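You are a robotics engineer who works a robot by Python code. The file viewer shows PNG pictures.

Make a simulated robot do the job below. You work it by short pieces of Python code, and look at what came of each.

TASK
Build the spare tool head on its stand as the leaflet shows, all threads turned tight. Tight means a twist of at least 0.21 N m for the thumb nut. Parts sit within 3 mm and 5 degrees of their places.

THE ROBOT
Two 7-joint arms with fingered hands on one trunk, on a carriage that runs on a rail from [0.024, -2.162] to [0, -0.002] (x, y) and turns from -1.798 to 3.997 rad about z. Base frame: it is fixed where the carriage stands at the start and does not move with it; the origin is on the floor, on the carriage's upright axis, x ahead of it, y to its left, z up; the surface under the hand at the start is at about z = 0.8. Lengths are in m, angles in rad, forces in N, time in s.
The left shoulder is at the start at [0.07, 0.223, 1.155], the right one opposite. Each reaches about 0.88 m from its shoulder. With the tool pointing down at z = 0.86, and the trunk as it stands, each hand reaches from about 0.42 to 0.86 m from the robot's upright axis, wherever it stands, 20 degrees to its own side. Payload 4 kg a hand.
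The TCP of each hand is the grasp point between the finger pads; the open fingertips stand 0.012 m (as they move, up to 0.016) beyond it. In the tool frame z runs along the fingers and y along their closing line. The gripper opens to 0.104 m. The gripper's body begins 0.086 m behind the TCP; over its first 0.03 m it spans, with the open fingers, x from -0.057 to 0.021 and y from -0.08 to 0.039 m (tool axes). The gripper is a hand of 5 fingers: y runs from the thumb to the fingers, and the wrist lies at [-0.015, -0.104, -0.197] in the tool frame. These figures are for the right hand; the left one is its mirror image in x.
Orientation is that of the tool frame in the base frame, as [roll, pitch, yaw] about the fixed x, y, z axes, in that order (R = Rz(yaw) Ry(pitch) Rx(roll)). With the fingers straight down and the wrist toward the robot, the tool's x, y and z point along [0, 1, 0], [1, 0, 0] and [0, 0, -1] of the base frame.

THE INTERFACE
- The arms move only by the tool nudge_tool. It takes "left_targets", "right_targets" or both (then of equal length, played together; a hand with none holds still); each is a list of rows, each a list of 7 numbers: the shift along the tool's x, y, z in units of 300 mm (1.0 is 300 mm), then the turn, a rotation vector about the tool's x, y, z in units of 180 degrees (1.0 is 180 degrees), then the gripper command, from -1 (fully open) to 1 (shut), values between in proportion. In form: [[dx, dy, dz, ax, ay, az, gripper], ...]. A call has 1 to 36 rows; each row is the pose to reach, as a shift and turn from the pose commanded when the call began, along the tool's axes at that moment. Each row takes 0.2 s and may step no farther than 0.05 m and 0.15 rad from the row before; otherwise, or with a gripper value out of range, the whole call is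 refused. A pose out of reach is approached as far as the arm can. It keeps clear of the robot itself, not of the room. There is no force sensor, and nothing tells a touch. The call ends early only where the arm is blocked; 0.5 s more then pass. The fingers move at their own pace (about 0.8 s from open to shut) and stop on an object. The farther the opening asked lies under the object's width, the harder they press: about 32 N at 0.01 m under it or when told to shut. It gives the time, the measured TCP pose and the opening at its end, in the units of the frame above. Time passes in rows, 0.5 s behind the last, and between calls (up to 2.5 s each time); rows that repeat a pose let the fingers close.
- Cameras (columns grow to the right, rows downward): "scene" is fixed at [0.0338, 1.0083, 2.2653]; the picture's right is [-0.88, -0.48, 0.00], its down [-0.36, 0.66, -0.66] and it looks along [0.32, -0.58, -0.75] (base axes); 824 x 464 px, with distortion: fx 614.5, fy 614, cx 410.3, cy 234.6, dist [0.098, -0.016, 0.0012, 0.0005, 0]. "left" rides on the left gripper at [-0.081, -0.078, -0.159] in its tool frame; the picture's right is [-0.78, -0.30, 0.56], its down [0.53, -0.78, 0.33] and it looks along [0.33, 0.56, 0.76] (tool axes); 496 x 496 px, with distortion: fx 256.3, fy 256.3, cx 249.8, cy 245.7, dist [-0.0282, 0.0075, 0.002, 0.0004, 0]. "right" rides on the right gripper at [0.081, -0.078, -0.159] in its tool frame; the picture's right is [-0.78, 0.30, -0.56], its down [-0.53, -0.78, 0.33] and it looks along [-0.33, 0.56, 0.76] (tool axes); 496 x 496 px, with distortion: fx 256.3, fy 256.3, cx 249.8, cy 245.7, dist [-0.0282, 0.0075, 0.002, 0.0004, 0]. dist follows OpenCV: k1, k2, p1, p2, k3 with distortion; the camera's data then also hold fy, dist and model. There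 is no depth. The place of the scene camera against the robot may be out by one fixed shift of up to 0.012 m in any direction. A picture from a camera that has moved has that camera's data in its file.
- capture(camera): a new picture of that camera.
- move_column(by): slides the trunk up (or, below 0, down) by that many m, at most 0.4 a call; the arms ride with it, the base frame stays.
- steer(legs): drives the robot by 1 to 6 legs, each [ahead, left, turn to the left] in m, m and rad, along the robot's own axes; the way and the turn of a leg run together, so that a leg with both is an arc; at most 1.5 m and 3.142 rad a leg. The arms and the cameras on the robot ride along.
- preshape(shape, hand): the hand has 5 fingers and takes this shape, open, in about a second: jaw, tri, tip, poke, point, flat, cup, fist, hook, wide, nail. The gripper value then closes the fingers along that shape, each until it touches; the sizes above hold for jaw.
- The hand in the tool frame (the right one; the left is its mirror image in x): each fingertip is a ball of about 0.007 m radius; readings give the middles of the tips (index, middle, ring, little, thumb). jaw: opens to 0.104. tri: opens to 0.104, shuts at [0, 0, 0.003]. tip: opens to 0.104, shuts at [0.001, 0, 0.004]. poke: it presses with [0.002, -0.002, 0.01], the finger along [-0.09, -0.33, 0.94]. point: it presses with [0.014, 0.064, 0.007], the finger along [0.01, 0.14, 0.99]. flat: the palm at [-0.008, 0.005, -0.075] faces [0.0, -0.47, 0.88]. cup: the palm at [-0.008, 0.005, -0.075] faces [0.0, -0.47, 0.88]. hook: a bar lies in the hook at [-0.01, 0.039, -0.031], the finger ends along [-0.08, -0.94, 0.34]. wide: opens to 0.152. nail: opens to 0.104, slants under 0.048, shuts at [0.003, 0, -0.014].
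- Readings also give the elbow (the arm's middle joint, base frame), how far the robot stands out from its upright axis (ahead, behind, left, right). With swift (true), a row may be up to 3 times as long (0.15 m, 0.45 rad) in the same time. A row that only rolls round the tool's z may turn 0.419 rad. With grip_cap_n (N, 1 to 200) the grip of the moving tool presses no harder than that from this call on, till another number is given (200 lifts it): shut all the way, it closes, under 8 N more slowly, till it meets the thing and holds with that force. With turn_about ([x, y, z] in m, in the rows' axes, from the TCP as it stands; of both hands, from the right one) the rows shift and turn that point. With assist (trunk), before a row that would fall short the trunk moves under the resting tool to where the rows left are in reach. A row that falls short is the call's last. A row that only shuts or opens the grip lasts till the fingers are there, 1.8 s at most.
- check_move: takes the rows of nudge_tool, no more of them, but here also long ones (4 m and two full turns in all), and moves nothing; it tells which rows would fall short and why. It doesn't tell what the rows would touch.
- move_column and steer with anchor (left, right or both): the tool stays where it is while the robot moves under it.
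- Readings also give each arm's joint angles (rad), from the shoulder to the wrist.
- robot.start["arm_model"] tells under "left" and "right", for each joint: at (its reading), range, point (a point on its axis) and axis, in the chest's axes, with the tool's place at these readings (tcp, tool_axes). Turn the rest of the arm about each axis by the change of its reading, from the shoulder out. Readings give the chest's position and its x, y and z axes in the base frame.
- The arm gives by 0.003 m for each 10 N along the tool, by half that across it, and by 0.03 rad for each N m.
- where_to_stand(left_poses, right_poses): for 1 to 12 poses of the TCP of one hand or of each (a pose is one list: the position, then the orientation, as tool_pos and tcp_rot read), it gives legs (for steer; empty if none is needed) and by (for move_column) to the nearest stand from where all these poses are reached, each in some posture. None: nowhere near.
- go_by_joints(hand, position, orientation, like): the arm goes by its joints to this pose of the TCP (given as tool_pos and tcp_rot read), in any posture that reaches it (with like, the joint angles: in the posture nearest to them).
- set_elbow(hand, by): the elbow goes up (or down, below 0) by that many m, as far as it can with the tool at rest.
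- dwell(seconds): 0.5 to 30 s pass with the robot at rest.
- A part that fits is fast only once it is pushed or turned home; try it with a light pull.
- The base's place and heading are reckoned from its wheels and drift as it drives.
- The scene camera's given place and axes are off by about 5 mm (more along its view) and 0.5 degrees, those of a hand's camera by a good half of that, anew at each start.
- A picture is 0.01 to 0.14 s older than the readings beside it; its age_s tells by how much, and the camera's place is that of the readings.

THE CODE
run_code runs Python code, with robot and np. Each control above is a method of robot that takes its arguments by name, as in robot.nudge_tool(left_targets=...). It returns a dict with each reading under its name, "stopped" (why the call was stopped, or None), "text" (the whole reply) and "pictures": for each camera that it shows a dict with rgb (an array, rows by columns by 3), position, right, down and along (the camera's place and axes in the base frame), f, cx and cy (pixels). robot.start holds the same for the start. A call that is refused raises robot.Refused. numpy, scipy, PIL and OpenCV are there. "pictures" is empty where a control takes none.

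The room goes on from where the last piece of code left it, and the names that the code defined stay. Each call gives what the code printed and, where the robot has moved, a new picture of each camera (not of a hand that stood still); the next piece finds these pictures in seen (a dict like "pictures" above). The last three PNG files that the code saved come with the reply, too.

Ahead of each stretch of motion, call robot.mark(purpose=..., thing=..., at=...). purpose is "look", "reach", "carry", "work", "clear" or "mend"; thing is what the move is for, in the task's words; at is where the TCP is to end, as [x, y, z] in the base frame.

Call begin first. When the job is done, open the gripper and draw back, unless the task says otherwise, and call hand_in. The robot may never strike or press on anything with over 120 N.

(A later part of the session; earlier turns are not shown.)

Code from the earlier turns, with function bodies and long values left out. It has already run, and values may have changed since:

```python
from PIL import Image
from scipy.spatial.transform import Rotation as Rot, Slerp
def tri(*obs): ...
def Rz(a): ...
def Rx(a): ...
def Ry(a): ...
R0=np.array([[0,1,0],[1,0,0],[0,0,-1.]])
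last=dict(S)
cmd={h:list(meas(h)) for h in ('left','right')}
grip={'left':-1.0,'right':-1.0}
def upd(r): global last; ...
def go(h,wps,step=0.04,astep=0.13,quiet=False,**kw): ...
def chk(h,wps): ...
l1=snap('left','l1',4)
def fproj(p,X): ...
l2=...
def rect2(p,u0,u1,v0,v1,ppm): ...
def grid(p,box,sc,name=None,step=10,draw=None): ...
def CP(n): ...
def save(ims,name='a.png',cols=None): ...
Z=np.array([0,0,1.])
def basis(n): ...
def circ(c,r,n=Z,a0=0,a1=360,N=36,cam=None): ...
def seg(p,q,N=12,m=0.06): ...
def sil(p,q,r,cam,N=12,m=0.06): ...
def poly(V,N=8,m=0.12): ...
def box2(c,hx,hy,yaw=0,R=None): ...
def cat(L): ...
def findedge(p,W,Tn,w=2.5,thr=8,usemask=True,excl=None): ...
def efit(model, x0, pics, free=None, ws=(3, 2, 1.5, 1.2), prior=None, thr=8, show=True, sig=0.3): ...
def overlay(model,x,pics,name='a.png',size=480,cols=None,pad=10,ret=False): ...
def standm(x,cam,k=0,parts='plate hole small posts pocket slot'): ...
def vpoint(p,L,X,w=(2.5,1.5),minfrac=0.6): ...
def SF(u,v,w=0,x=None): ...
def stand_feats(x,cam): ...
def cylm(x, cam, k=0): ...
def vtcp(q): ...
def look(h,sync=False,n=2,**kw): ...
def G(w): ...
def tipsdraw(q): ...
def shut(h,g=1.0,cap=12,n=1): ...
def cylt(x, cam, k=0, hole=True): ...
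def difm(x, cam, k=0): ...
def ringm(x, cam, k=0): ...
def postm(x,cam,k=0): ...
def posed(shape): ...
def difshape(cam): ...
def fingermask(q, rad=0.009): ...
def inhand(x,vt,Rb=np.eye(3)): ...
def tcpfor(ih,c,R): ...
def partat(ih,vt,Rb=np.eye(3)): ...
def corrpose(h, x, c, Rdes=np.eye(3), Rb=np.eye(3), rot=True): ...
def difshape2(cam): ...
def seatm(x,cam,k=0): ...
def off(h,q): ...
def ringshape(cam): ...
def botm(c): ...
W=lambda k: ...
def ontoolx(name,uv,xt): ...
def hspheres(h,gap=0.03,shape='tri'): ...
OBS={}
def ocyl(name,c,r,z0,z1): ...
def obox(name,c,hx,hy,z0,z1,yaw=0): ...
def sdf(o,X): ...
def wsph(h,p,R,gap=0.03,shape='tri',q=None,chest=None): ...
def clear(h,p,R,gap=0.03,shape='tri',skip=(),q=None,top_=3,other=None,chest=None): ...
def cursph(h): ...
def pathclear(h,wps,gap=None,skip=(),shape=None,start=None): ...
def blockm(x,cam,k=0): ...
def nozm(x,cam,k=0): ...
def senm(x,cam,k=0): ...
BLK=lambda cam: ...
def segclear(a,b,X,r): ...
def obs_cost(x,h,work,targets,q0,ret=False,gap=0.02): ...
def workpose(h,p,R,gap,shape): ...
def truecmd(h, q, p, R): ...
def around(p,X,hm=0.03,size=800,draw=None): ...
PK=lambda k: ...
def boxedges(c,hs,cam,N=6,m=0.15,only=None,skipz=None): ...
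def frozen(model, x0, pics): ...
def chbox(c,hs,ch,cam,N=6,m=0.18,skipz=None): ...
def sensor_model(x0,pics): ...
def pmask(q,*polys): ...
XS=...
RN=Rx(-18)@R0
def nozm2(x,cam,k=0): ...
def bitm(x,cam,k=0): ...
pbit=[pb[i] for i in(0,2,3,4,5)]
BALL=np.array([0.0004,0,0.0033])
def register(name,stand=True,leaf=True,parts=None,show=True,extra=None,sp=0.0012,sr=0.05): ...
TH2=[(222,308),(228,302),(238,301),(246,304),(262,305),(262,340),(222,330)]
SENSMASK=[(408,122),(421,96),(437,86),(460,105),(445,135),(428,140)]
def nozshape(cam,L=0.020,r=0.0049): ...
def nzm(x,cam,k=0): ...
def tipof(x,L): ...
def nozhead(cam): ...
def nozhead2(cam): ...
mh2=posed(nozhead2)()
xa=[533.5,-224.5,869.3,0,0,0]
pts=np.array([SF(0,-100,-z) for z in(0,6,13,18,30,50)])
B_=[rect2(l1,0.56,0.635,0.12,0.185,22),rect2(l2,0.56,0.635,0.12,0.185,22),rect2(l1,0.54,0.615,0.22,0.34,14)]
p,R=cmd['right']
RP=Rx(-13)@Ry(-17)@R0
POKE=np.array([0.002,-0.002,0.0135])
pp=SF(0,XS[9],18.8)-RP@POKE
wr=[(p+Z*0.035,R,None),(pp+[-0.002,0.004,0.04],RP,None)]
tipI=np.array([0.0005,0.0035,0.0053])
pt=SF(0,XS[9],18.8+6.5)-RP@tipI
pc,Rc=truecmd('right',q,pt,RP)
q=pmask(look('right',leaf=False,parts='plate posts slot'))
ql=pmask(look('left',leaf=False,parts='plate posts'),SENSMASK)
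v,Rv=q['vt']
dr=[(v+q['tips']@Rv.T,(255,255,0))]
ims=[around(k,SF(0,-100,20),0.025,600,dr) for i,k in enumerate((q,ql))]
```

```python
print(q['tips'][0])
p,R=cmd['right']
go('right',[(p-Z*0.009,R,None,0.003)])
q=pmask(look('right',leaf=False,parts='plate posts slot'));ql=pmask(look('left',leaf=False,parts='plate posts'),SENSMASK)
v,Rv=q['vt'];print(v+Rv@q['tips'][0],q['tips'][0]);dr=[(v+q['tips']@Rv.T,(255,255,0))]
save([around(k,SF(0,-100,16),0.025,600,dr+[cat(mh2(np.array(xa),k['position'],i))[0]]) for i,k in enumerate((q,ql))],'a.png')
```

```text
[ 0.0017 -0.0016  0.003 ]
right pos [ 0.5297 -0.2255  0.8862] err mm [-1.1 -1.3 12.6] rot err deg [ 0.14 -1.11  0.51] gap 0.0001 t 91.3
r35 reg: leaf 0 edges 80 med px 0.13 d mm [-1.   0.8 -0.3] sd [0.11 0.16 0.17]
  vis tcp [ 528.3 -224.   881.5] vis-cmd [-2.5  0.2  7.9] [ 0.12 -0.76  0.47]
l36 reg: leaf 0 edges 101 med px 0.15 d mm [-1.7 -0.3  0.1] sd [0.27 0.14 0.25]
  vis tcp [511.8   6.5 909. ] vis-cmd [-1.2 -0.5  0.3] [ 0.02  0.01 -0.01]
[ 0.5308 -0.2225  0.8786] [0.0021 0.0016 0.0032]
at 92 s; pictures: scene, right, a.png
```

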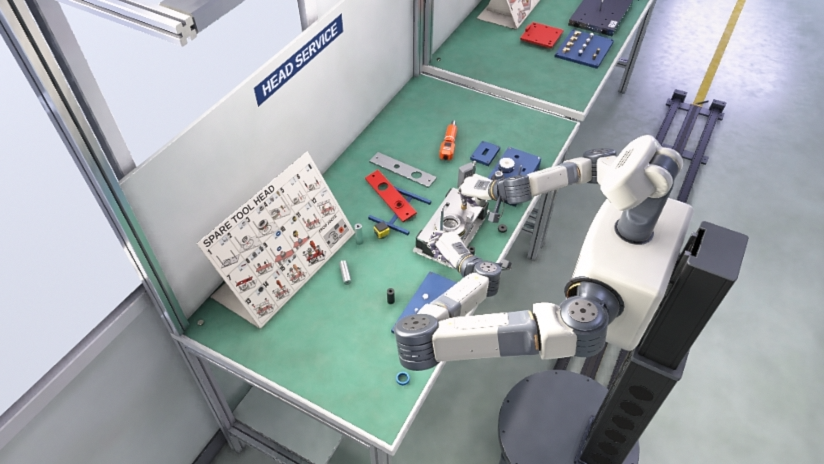

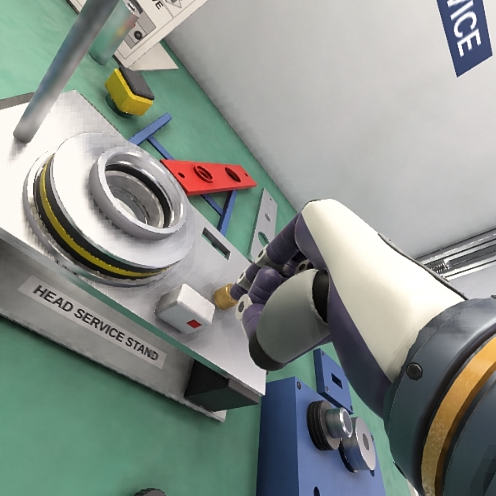

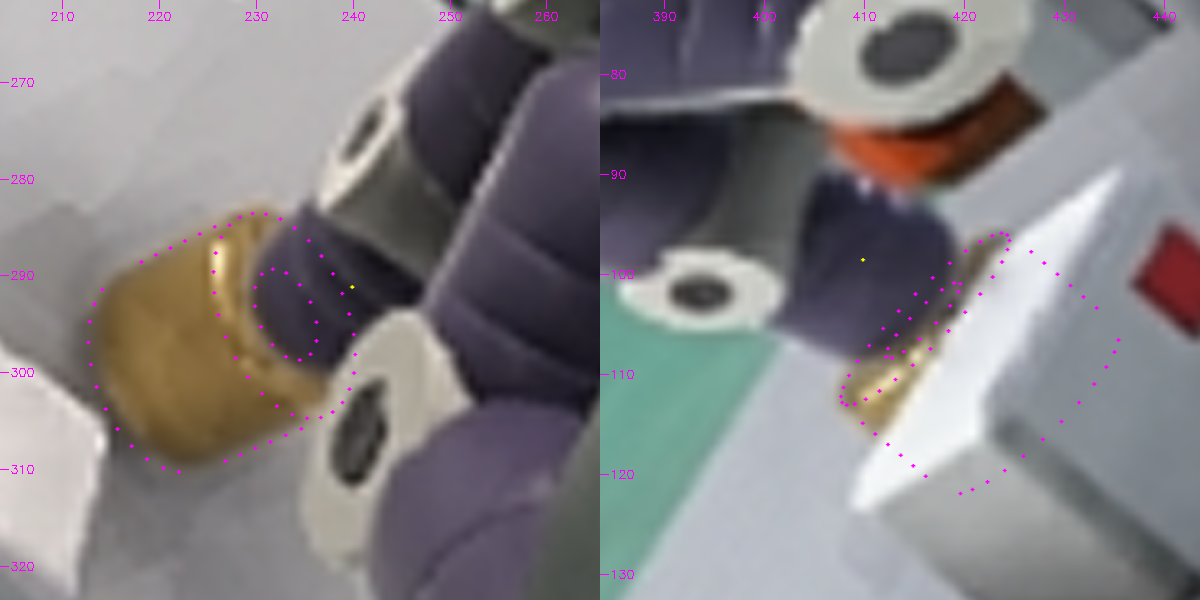

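```python
p,R=cmd['right']
go('right',[(p+Z*0.014,R,None,0.007),(SF(0,XS[9]+2,68),RN,None)],quiet=True)
upd(robot.preshape(shape='tip',hand='right'));grip['right']=-1
q=pmask(look('right',leaf=False,parts='plate posts slot'));ql=pmask(look('left',leaf=False,parts='plate posts'),SENSMASK)
x=efit(mh2,xa,[q,ql],free=[0,1,2],ws=(1.5,1.2,1));NZP=x.copy()
ims=[around(k,SF(0,-100,10),0.022,500,[cat(mh2(x,k['position'],i))[0]]) for i,k in enumerate((q,ql))]
pt=x[:3]/1e3-Z*0.0022-RN@BALL
pc,Rc=truecmd('right',q,pt,RN)
robot.mark(purpose='work',thing='brass nozzle of step 4, light pull',at=pt.tolist())
go('right',[(pc+Z*0.035,Rc,G(0.028),0.005),(pc,Rc,None,0.012)])
shut('right',1.0,9)
go('right',[(pc+Z*0.003,Rc,None)])
q=pmask(look('right',leaf=False,parts='plate posts slot'),TH2);ql=pmask(look('left',leaf=False,parts='plate posts'),SENSMASK)
ims+=[around(k,SF(0,-100,10),0.022,500,[cat(mh2(x,k['position'],i))[0]]) for i,k in enumerate((q,ql))]
save(ims,'a.png')
```

```text
r36 reg: leaf 0 edges 108 med px 0.13 d mm [-0.3  1.5  0.1] sd [0.16 0.12 0.15]
  vis tcp [ 532.9 -222.7  923.5] vis-cmd [-0.6 -0.1  0.2] [0.18 0.14 0.21]
l37 reg: leaf 0 edges 119 med px 0.12 d mm [-2.3 -1.2 -0.1] sd [0.23 0.13 0.23]
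  vis tcp [512.7   6.1 908.8] vis-cmd [-0.3 -0.9  0.1] [0.01 0.09 0.07]
fit [ 533.53 -224.74  869.33    0.      0.      0.  ] 
 sd [0.09 0.12 0.14 0.   0.   0.  ] n [68, 23] med px 0.16
right pos [ 0.5332 -0.2257  0.8709] err mm [-0.9 -1.7  0.7] rot err deg [0.13 0.06 0.08] gap 0.0271 t 98.1
right pos [ 0.5334 -0.2257  0.8708] err mm [-0.7 -1.7  0.6] rot err deg [0.13 0.06 0.14] gap 0.0155 t 99.1
[[0.0007, 0.0132, 0.0043], [-0.0085, -0.004, -0.0491], [0.0006, -0.0141, 0.0032]]
right pos [ 0.5321 -0.2261  0.871 ] err mm [-2.  -2.1 -2.2] rot err deg [0.13 0.17 0.16] gap 0.015 t 99.7
r37 reg: leaf 0 edges 73 med px 0.16 d mm [0.4 1.7 0.5] sd [0.13 0.12 0.15]
  vis tcp [ 532.5 -223.8  871.5] vis-cmd [-1.6  0.2 -1.6] [0.15 0.16 0.17]
l38 reg: leaf 0 edges 117 med px 0.15 d mm [-2.3 -1.3 -0.3] sd [0.23 0.13 0.23]
  vis tcp [512.9   5.8 908.4] vis-cmd [-0.1 -1.1 -0.3] [0.02 0.1  0.07]
at 100 s; pictures: scene, right, a.png
```

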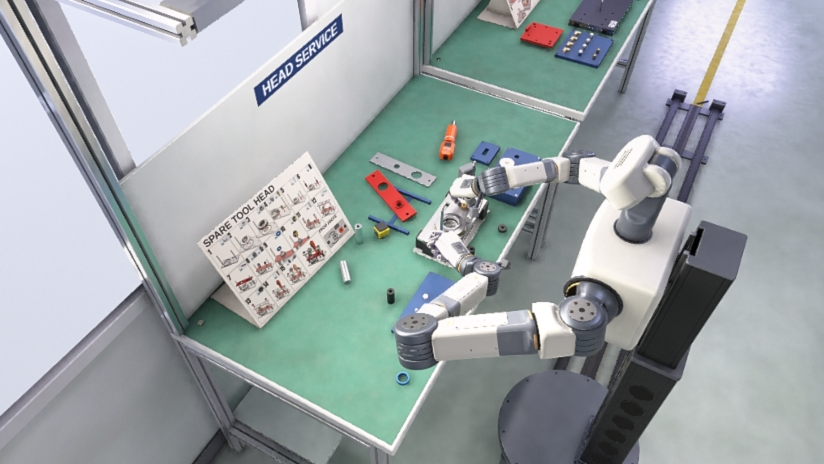

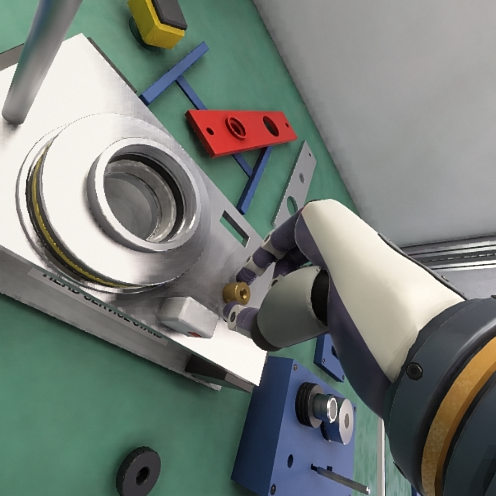

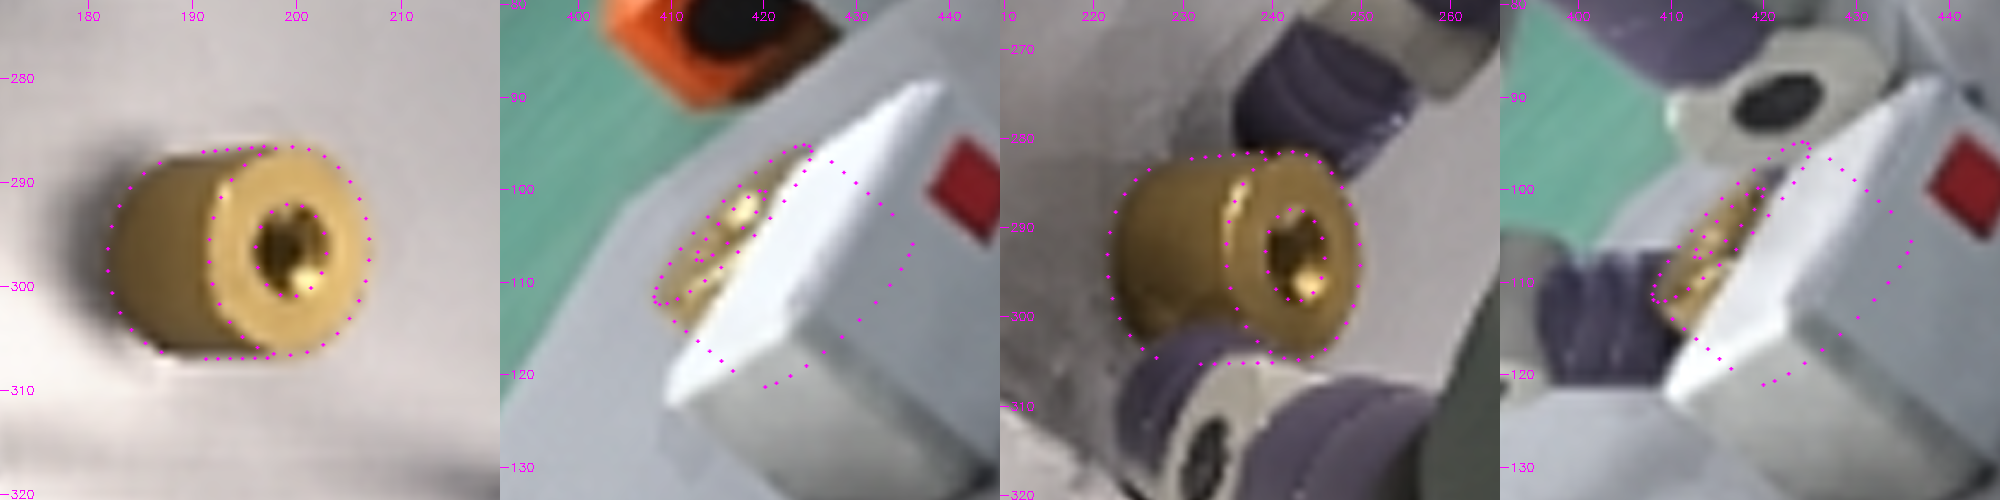

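```python
p,R=cmd['right']
robot.mark(purpose='clear',thing='brass nozzle of step 4',at=[0.48,-0.218,0.935])
go('right',[(p-Z*0.002,R,G(0.028))],quiet=True)
ocyl('nozzle',NZP[:2]/1e3,0.009,0.855,0.8693)
pbit_=np.array([0.4392,-0.4397,0.886])-RN@BALL
wr=[(p+Z*0.03,R,None),((0.485,-0.218,0.935),R,None),((0.447,-0.25,0.94),R,None),((0.44,-0.40,0.945),R,G(0.022)),(pbit_+Z*0.035,R,None)]
pathclear('right',wr,skip=('nozzle','stand'))
robot.mark(purpose='reach',thing='bit of step 5',at=pbit_.tolist())
go('right',wr,step=0.045)
q=look('right',leaf=False,parts='plate posts',extra=[BLK])
def rodm(x,cam,k=0):
    # top centre x,y,z ; tilt ; radius ; used length from,to
    c=x[:3]/1e3;n=Rot.from_rotvec(np.radians([x[3],x[4],0])).as_matrix()@Z
    return sil(c-n*x[6]/1e3,c-n*x[7]/1e3,x[5]/1e3,cam,16)
xb=efit(rodm,[439,-439.6,899,0,0,3.27,4,46],[q]+pbit[1:],free=[0,1,3,4],ws=(1.5,1),thr=5)
save([around(q,(0.439,-0.44,0.875),0.04,800,tipsdraw(q)+[cat(rodm(xb,q['position']))[0]]),around(CP('r24'),(0.44,-0.44,0.85),0.02,400)])
```

```text
right path clearance [(10.5, 'sensor', 'thumb', 0.0), (11.5, 'postR', 'little', 0.1), (19.4, 'bit', 'index', 0.97), (40.6, 'ringlight', 'thumb', 0.0), (51.3, 'changer', 'index', 0.97)] ik err 0.0002 q end [ 0.41  1.68 -0.61  2.28  0.82 -1.08  0.81]
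right pos [ 0.4381 -0.441   0.9243] err mm [-1.1 -1.9  0. ] rot err deg [0.19 0.16 0.1 ] gap 0.0238 t 103.0
r38 reg: leaf 0 edges 128 med px 0.14 d mm [ 0.2  2.  -0.4] sd [0.18 0.16 0.19]
  vis tcp [ 437.6 -439.6  923.2] vis-cmd [-1.6 -0.6 -1. ] [0.24 0.12 0.11]
fit [ 438.71 -439.5   899.     -0.73   -1.14    3.27    4.     46.  ] 
 sd [0.23 0.12 0.   0.24 0.47 0.   0.   0.  ] n [32, 32, 32, 32, 32] med px 0.1
at 103 s; pictures: scene, right, a.png
```

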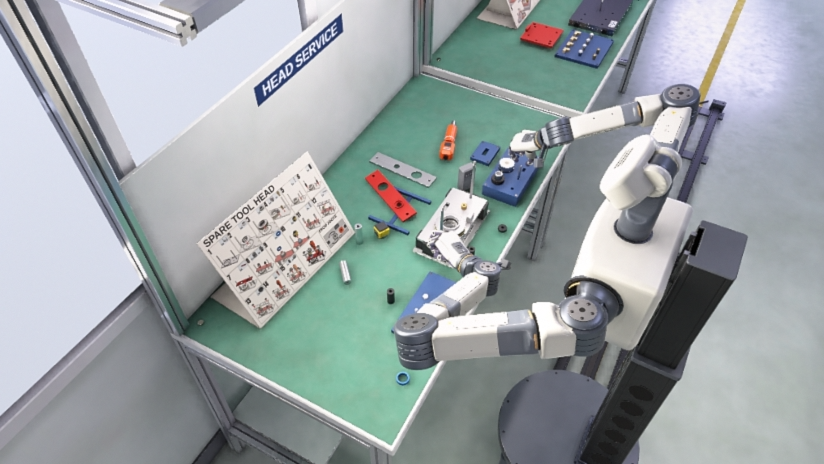

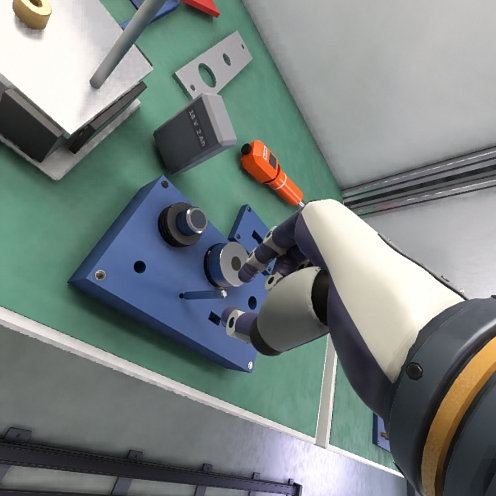

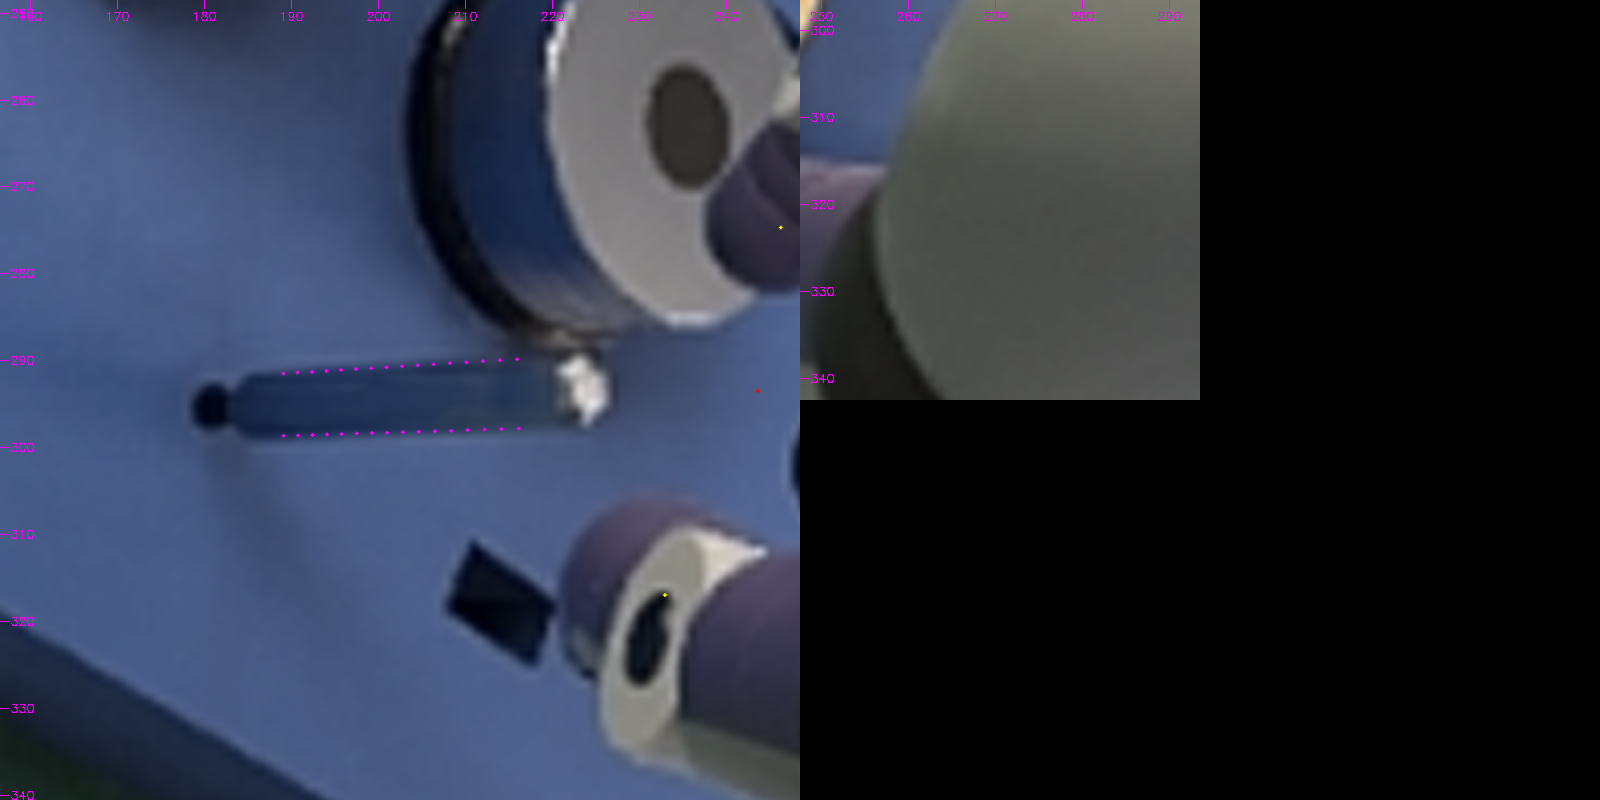

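```python
BALL2=np.array([0.0006,0.0011,0.0033])
pt=np.array([0.4390,-0.43965,0.886])-RN@BALL2
pc,Rc=truecmd('right',q,pt,RN)
go('right',[(pc,Rc,G(0.02),0.012)])
q=look('right',leaf=False,parts='plate posts',extra=[BLK]);d=pt-q['vt'][0];print('left to go',d*1e3)
if np.abs(d[:2]).max()>0.0007: go('right',[(cmd['right'][0]+d*[1,1,0],Rc,None)],quiet=True)
shut('right',1.0,9)
q=look('right',leaf=False,parts='plate posts',extra=[BLK]);v,Rv=q['vt']
ims=[around(q,v-Z*0.015,0.04,700,tipsdraw(q)+[cat(rodm(xb,q['position']))[0]])]
save(ims)
```

```text
right pos [ 0.4396 -0.4406  0.8902] err mm [ 0.1 -2.  -0.1] rot err deg [ 0.24  0.14 -0.  ] gap 0.0204 t 104.1
r39 reg: leaf 0 edges 100 med px 0.18 d mm [ 0.7  3.3 -2.1] sd [0.16 0.15 0.2 ]
  vis tcp [ 439.3 -437.8  888. ] vis-cmd [-0.2  0.9 -2.4] [ 0.21  0.05 -0.05]
left to go [-1.3876 -1.4414  1.3551]
right pos [ 0.4391 -0.441   0.8908] err mm [ 1.  -0.9  0.5] rot err deg [0.07 0.04 0.09] gap 0.004 t 105.9
[[0.0021, 0.0074, 0.0044], [-0.0093, -0.0039, -0.0487], [-0.0006, -0.0085, 0.0028]]
r40 reg: leaf 0 edges 100 med px 0.2 d mm [ 0.4  2.  -1.1] sd [0.16 0.15 0.18]
  vis tcp [ 438.6 -439.5  889.4] vis-cmd [ 0.6  0.6 -1. ] [ 0.23  0.11 -0.07]
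at 106 s; pictures: scene, right, a.png
```

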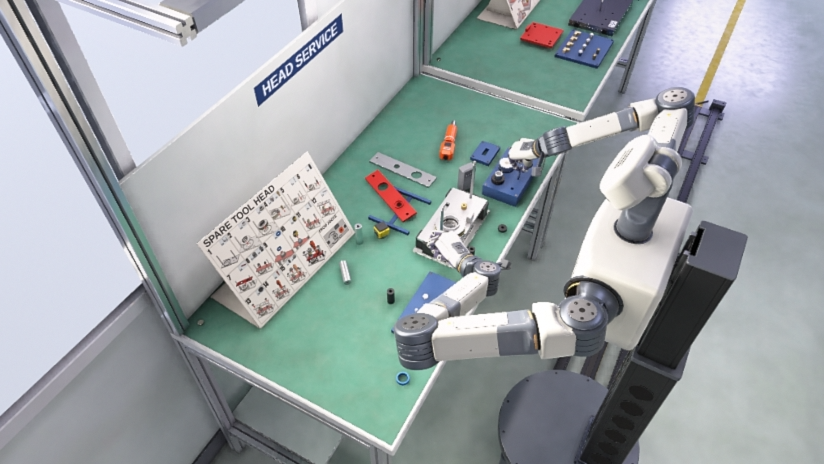

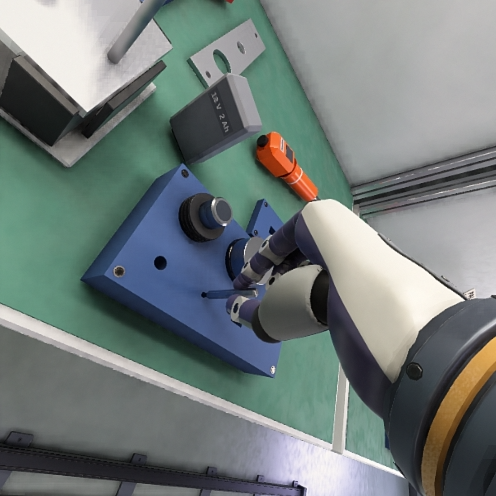

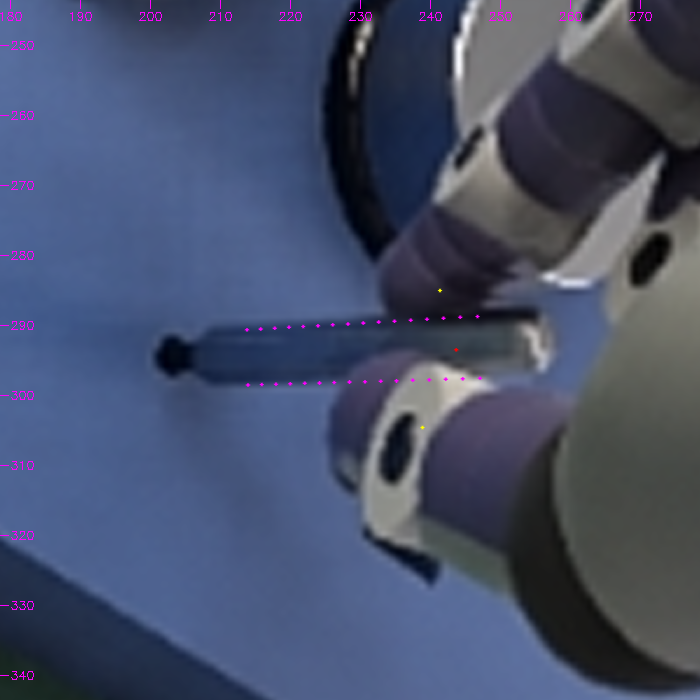

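```python
robot.mark(purpose='carry',thing='bit of step 5',at=SF(0,-100,55).tolist())
p,R=cmd['right']
go('right',[(p+Z*0.004,R,None),(p+Z*0.058,R,None,0.011)])
q=look('right',leaf=False,parts='plate posts',extra=[BLK]);v,Rv=q['vt'];print(q['tips'][[0,4]])
save([around(q,v-Z*0.035,0.055,900,tipsdraw(q)+[cat(rodm(xb+np.r_[0,0,58,0,0,0,0,0],q['position']))[0],(np.array([[0.4397,-0.4402,0.899-z/1e3] for z in range(0,50,10)]),(0,255,255))])])
```

```text
right pos [ 0.4387 -0.4424  0.9484] err mm [ 0.6 -2.3  0.1] rot err deg [0.07 0.04 0.09] gap 0.0041 t 107.6
r41 reg: leaf 0 edges 139 med px 0.22 d mm [ 1.5  1.5 -2. ] sd [0.2  0.16 0.21]
  vis tcp [ 438.  -440.6  947.3] vis-cmd [-0.  -0.5 -1. ] [ 0.18  0.03 -0.05]
[[ 0.0021  0.0074  0.0044]
 [ 0.0002 -0.0082  0.0013]]
at 108 s; pictures: scene, right, a.png
```

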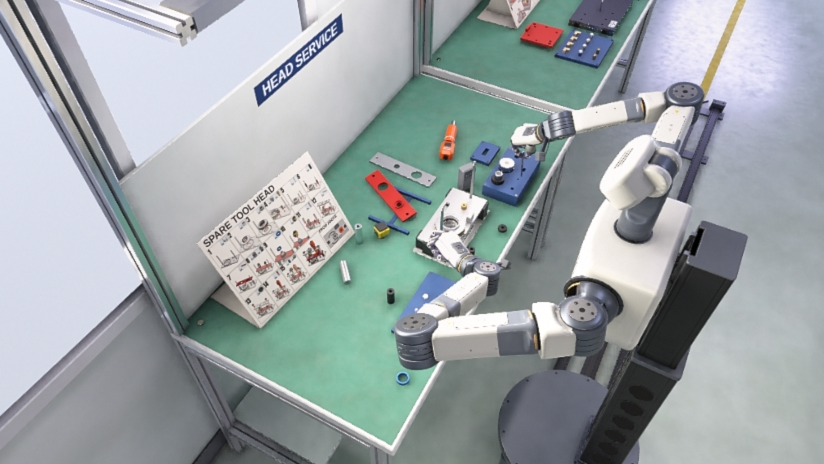

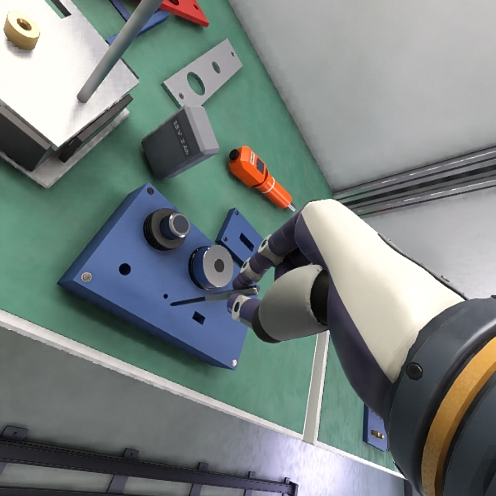

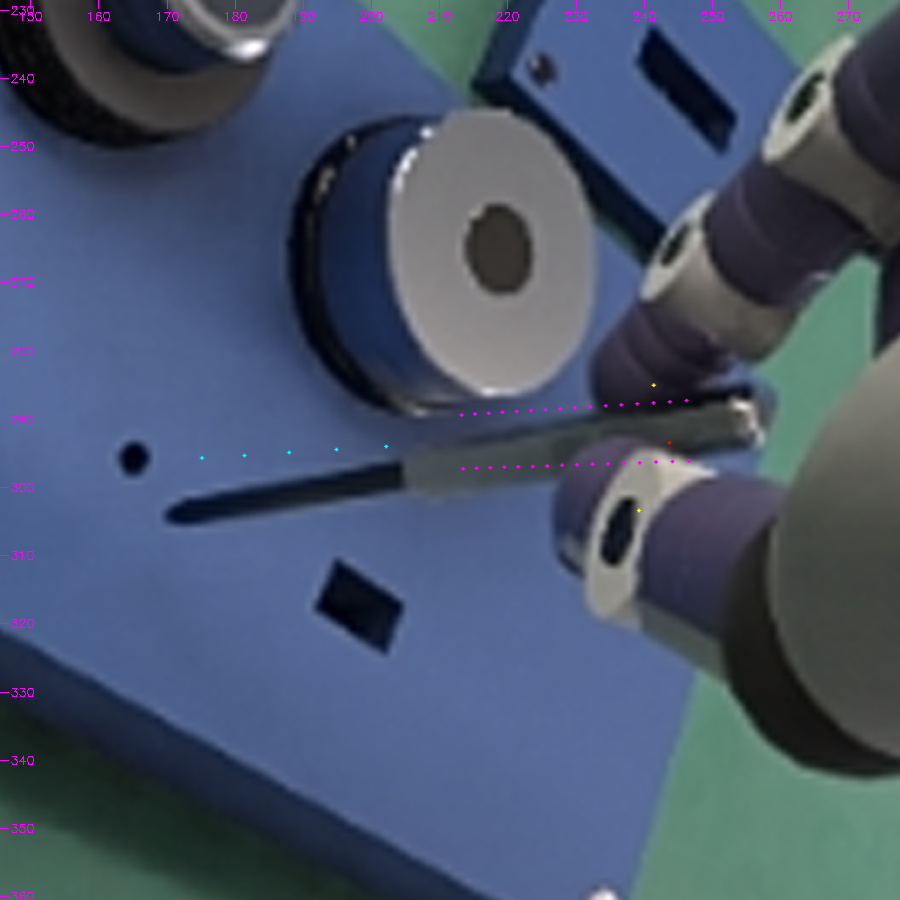

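```python
del OBS['bit']
p,R=cmd['right']
Rb=Ry(-4)@R
wr=[((0.442,-0.40,0.985),R,None),((0.448,-0.25,0.995),R,None),((0.48,-0.218,0.995),Rb,None),((0.533,-0.222,0.985),Rb,None)]
pathclear('right',wr,gap=0.006)
go('right',wr,step=0.035)
q=look('right',leaf=False,parts='plate posts slot');ql=look('left',leaf=False,parts='plate posts');sc=look('scene')
NZD_=(circ(NZP[:3]/1e3,0.0039,N=12)[0],(0,255,255))
save([around(k,SF(0,-100,75),0.07,850,[NZD_]) for k in(q,ql)]+[around(sc,SF(0,-100,75),0.07,400,[NZD_])])
```

```text
right path clearance [(26.4, 'postR', 'little', 0.96), (79.6, 'lenstop', 'index', 0.0), (84.5, 'changer', 'index', 0.0), (94.9, 'sensor', 'thumb', 0.96), (97.2, 'ringlight', 'thumb', 0.96)] ik err 0.0002 q end [ 1.16  0.79 -1.04  2.15  0.63 -1.85  0.9 ]
right pos [ 0.5331 -0.2237  0.9856] err mm [ 0.1 -1.7  0.6] rot err deg [0.02 0.28 0.01] gap 0.0047 t 110.3
r42 reg: leaf 0 edges 102 med px 0.12 d mm [-1.2  1.6  0.1] sd [0.21 0.17 0.23]
  vis tcp [ 531.7 -221.7  985.5] vis-cmd [-1.3  0.3  0.5] [ 0.03  0.27 -0.05]
l39 reg: leaf 0 edges 124 med px 0.13 d mm [-2.1 -1.2 -0.1] sd [0.23 0.13 0.23]
  vis tcp [512.6   6.1 909.1] vis-cmd [-0.4 -0.9  0.4] [-0.01  0.08  0.06]
at 110 s; pictures: scene, right
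```

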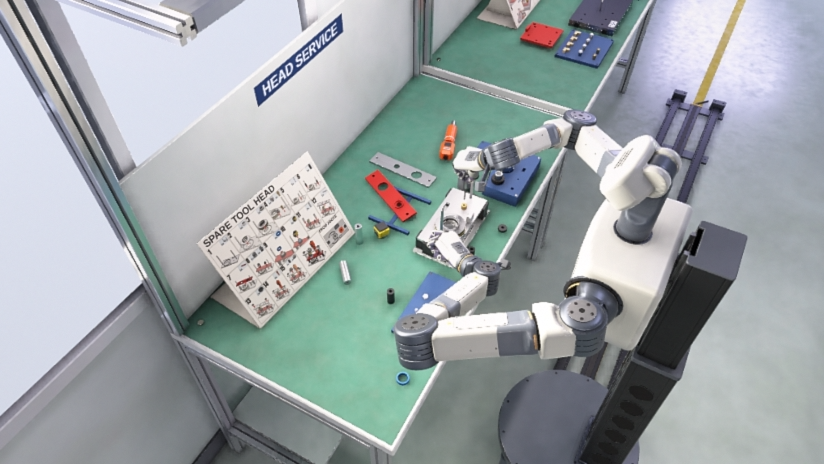

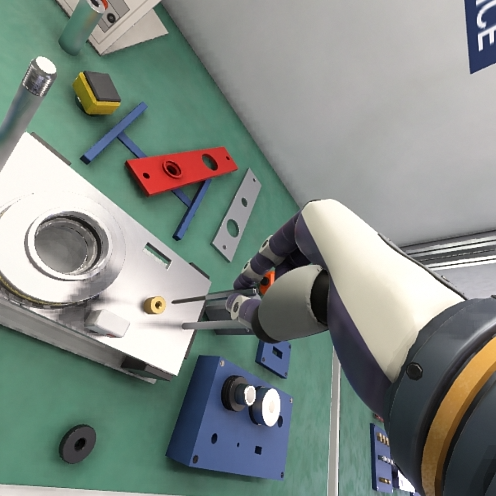

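```python
_save=save
def save(ims,name='a.png',cols=None):
    _save(ims,name,cols);im=Image.open(name)
    if max(im.size)>1990: s=1990/max(im.size);im.resize((int(im.size[0]*s),int(im.size[1]*s)),Image.LANCZOS).save(name)
save([around(k,SF(0,-100,75),0.07,800,[NZD_]) for k in(q,ql)]);save(around(sc,SF(0,-100,75),0.07,500,[NZD_]),'b.png')
```

```text
at 110 s; pictures: a.png, b.png
```

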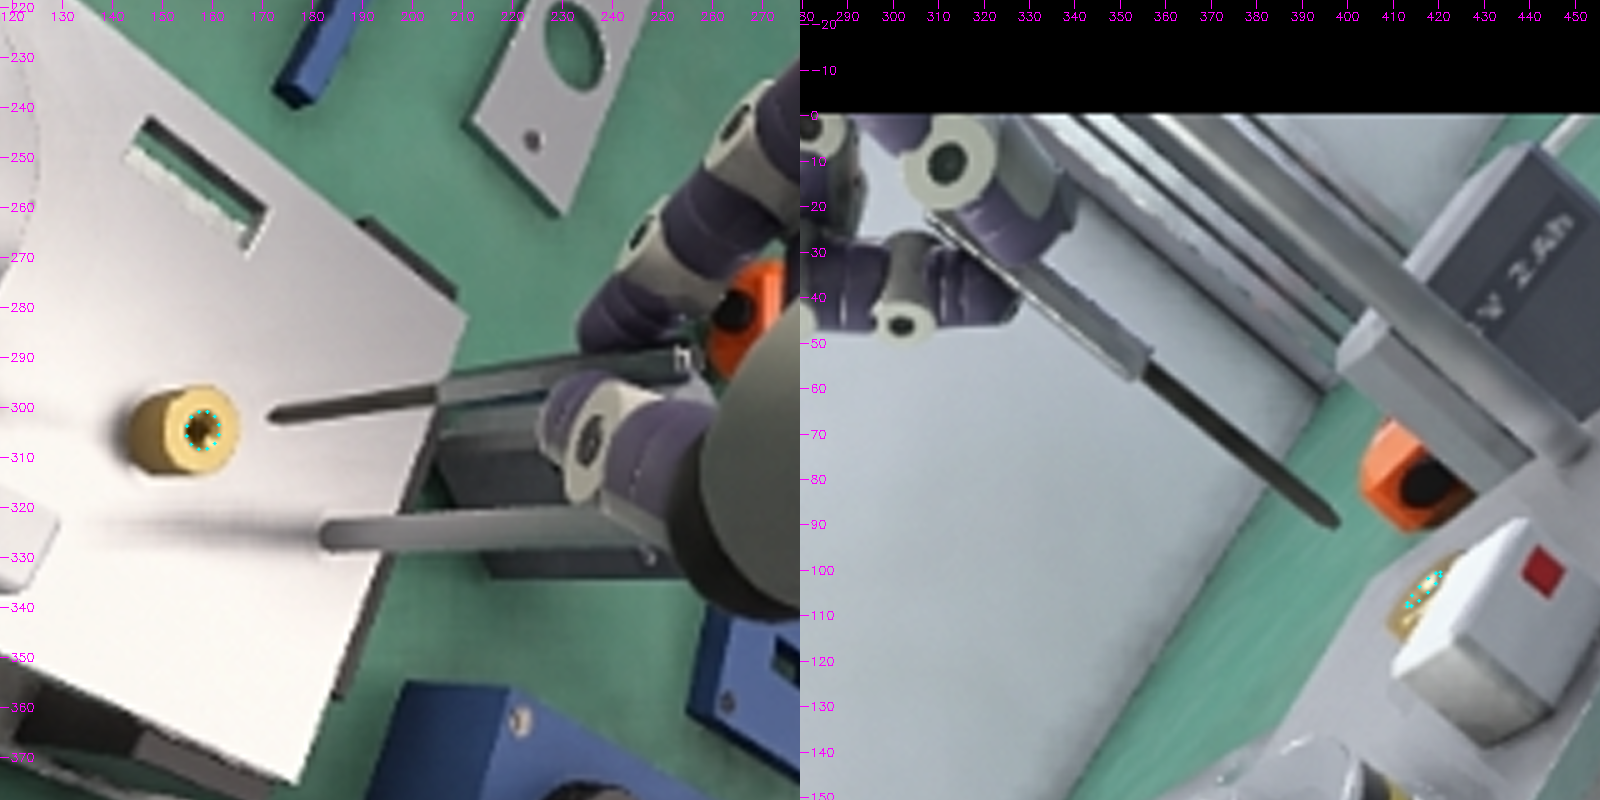

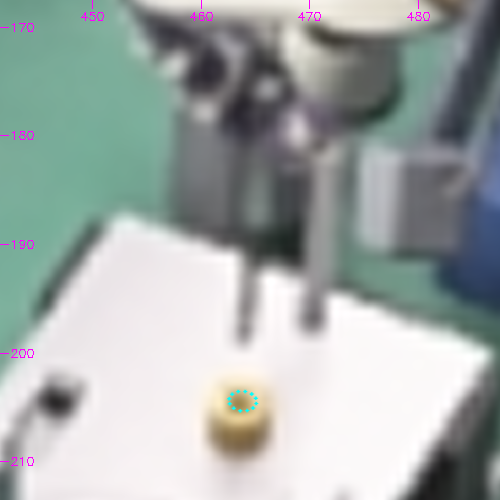

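```python
tp,e1=tri((q,(171.3,302)),(ql,(398.4,90.2)));sh_,e2=tri((q,(205.2,297.2)),(ql,(355.3,55.2)));print(tp,e1,sh_,e2,np.linalg.norm(tp-sh_),fproj(sc,tp[None]))
def bitshape(cam,L=0.05):
    return sil(Z*0.004,Z*(L-0.002),0.0019,cam,20)+sil(Z*(L+0.003),Z*(L+0.022),0.0032,cam,8)+[circ(Z*0.0006,0.0009,a0=-60,a1=60,N=5,cam=cam)]
n=(sh_-tp)/np.linalg.norm(sh_-tp);rv=np.degrees(np.cross(Z,n))
mb=posed(bitshape)()
x=efit(mb,np.r_[tp*1e3,rv],[q,ql],free=[0,1,2,3,4],ws=(1.2,1),prior=[1,1,1,2,2,1]);print(rv)
IH=inhand(x,q['vt']);print(IH[0])
overlay(mb,x,[q,ql],size=700)
p1,R1=corrpose('right',x,NZP[:3]/1e3+Z*0.003);print(p1,np.degrees(Rot.from_matrix(R1@R0.T).as_rotvec()),clear('right',p1-Z*0.05,R1,0.006,'tip'))
```

```text
[ 0.5342 -0.2242  0.8917] [array([-0., -0.]), array([ 0., -0.])] [ 0.5322 -0.221   0.944 ] [array([0.1, 0.1]), array([-0.1,  0.2])] 0.05243505789288621 [[464.0471 199.4073]]
fit [ 534.46 -224.39  891.61   -4.86   -3.16    0.  ] 
 sd [0.16 0.18 0.16 0.4  0.34 0.  ] n [59, 61] med px 0.15
[-3.5517 -2.2127  0.    ]
[ 0.0268 -0.0035  0.09  ]
[ 0.5372 -0.2303  0.9655] [-13.3796  -0.9018  -0.4318] [(2.5, 'postR', 'little'), (32.7, 'nozzle', 'thumb'), (39.0, 'sensor', 'thumb')]
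at 110 s; pictures: a.png
```

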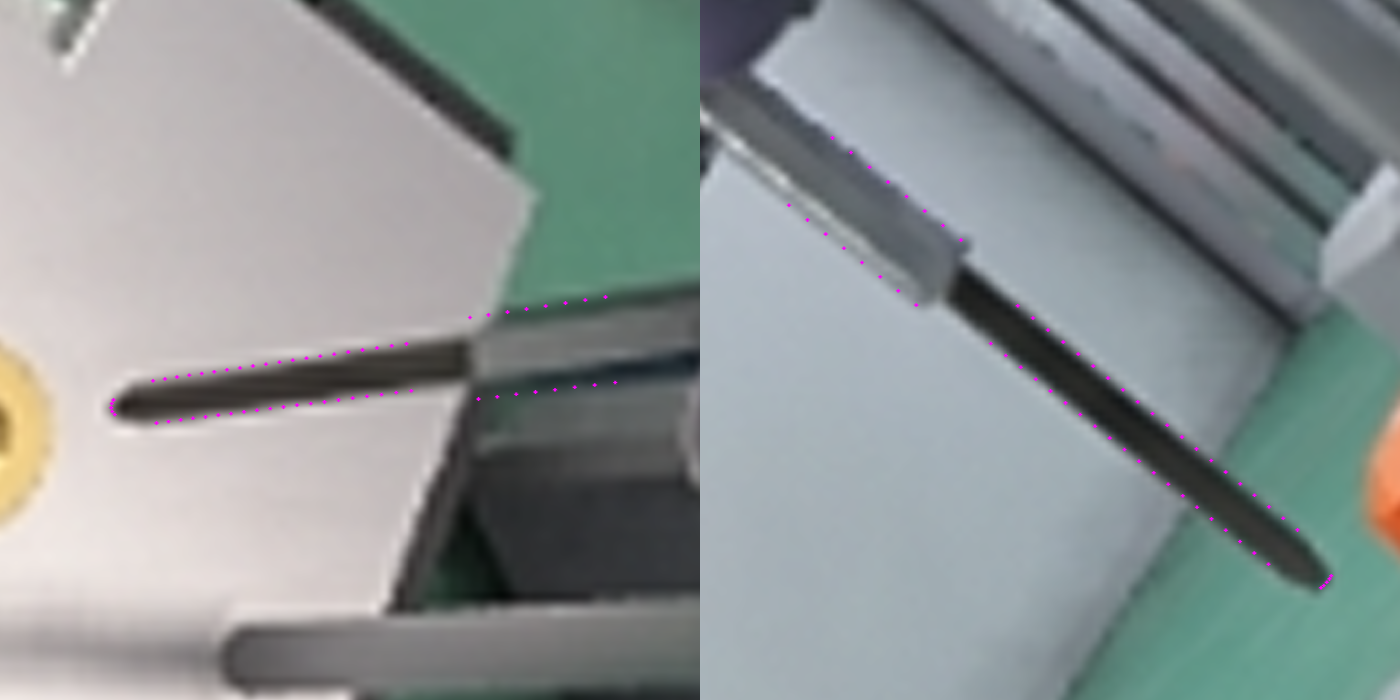

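```python
v,Rv=q['vt'];pin=v+Rv@np.array([0.001,0.0011,0.003]);tp=np.array([534.3,-224.25,891.65])/1e3
n=(pin-tp)/np.linalg.norm(pin-tp);x=np.r_[tp*1e3,np.degrees(np.cross(Z,n))];print(x)
IH=inhand(x,q['vt'])
p1,R1=corrpose('right',x,NZP[:3]/1e3+Z*0.003);print(clear('right',p1-Z*0.055,R1,0.006,'tip'))
go('right',[(p1,R1,None,0.008)])
q=look('right',leaf=False,parts='plate posts slot');ql=look('left',leaf=False,parts='plate posts')
x0=partat(IH,q['vt']);x=efit(mb,x0,[q,ql],free=[0,1,2,3,4],ws=(1.5,1),prior=[1,1,1,.2,.2,1]);print(x0,NZP[:3])
save([around(k,SF(0,-100,22),0.018,700,[NZD_,cat(mb(x,k['position']))[0]]) for k in(q,ql)])
```

```text
[ 534.3    -224.25    891.65     -1.5956   -0.822     0.    ]
[(9.7, 'postR', 'little'), (27.5, 'nozzle', 'thumb'), (31.1, 'sensor', 'thumb')]
right pos [ 0.5329 -0.2274  0.9645] err mm [-0.7 -2.3 -1.2] rot err deg [-0.3   0.19 -0.05] gap 0.0047 t 111.4
r43 reg: leaf 0 edges 99 med px 0.12 d mm [ 0.6  0.3 -1. ] sd [0.2  0.16 0.2 ]
  vis tcp [ 532.1 -225.   965.1] vis-cmd [-1.4  0.1 -0.6] [-0.22  0.1  -0.05]
l40 reg: leaf 0 edges 124 med px 0.13 d mm [-2.3 -1.3 -0.1] sd [0.23 0.13 0.23]
  vis tcp [512.7   6.  908.7] vis-cmd [-0.3 -1.   0. ] [0.01 0.08 0.07]
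fit [ 533.05 -224.55  871.48   -0.51   -0.01   -0.01] 
 sd [0.18 0.21 0.21 0.15 0.14 0.  ] n [60, 60] med px 0.14
[ 533.6732 -225.2731  871.124    -0.2457   -0.1669   -0.013 ] [ 533.5282 -224.7371  869.3301]
at 111 s; pictures: scene, right, a.png
```

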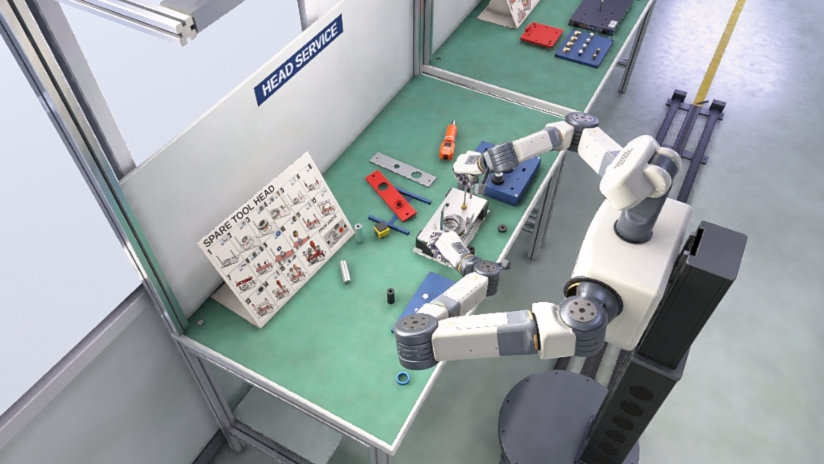

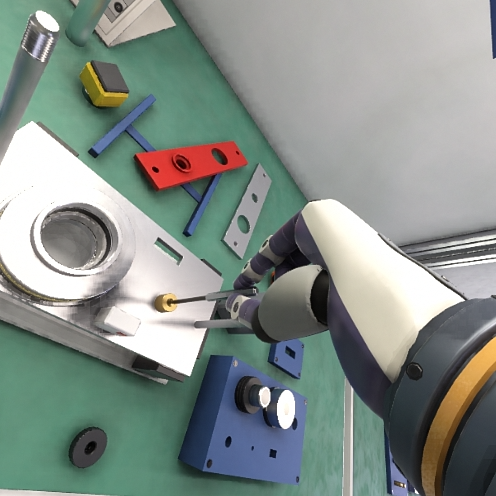

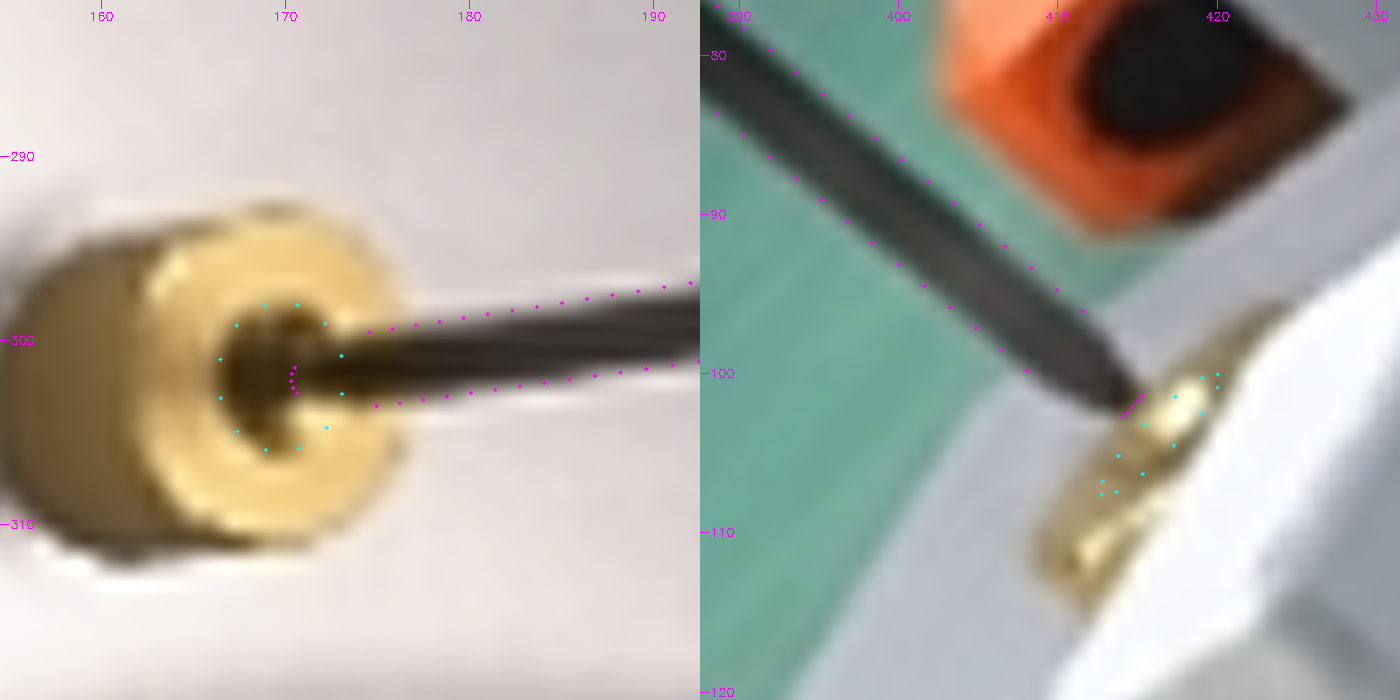

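```python
robot.mark(purpose='work',thing='bit of step 5, into the nozzle',at=SF(0,-100,56).tolist())
p,R=cmd['right'];p=p+[0.0002,0.0002,0]
go('right',[(p-Z*0.006,R,None,0.002),(p-Z*0.026,R,None,0.005)])
q=look('right',leaf=False,parts='plate posts slot');ql=look('left',leaf=False,parts='plate posts')
x0=partat(IH,q['vt']);print(x0)
ims=[around(k,SF(0,-100,45),0.045,700,[NZD_,cat(mb(x0,k['position']))[0]]) for k in(q,ql)];save(ims)
```

```text
right pos [ 0.5325 -0.2268  0.9402] err mm [-1.3 -1.9  0.5] rot err deg [-0.3   0.19 -0.05] gap 0.0041 t 113.3
r44 reg: leaf 0 edges 101 med px 0.13 d mm [-0.4  1.  -0.4] sd [0.18 0.14 0.16]
  vis tcp [ 532.1 -225.3  940.5] vis-cmd [-1.7 -0.4  0.7] [-0.22  0.13 -0.02]
l41 reg: leaf 0 edges 124 med px 0.15 d mm [-2.5 -1.2 -0. ] sd [0.23 0.13 0.23]
  vis tcp [512.6   6.  908.8] vis-cmd [-0.4 -0.9  0.1] [0.04 0.07 0.06]
[ 533.5871 -225.5811  846.5156   -0.2458   -0.1405    0.0241]
at 113 s; pictures: scene, right, a.png
```

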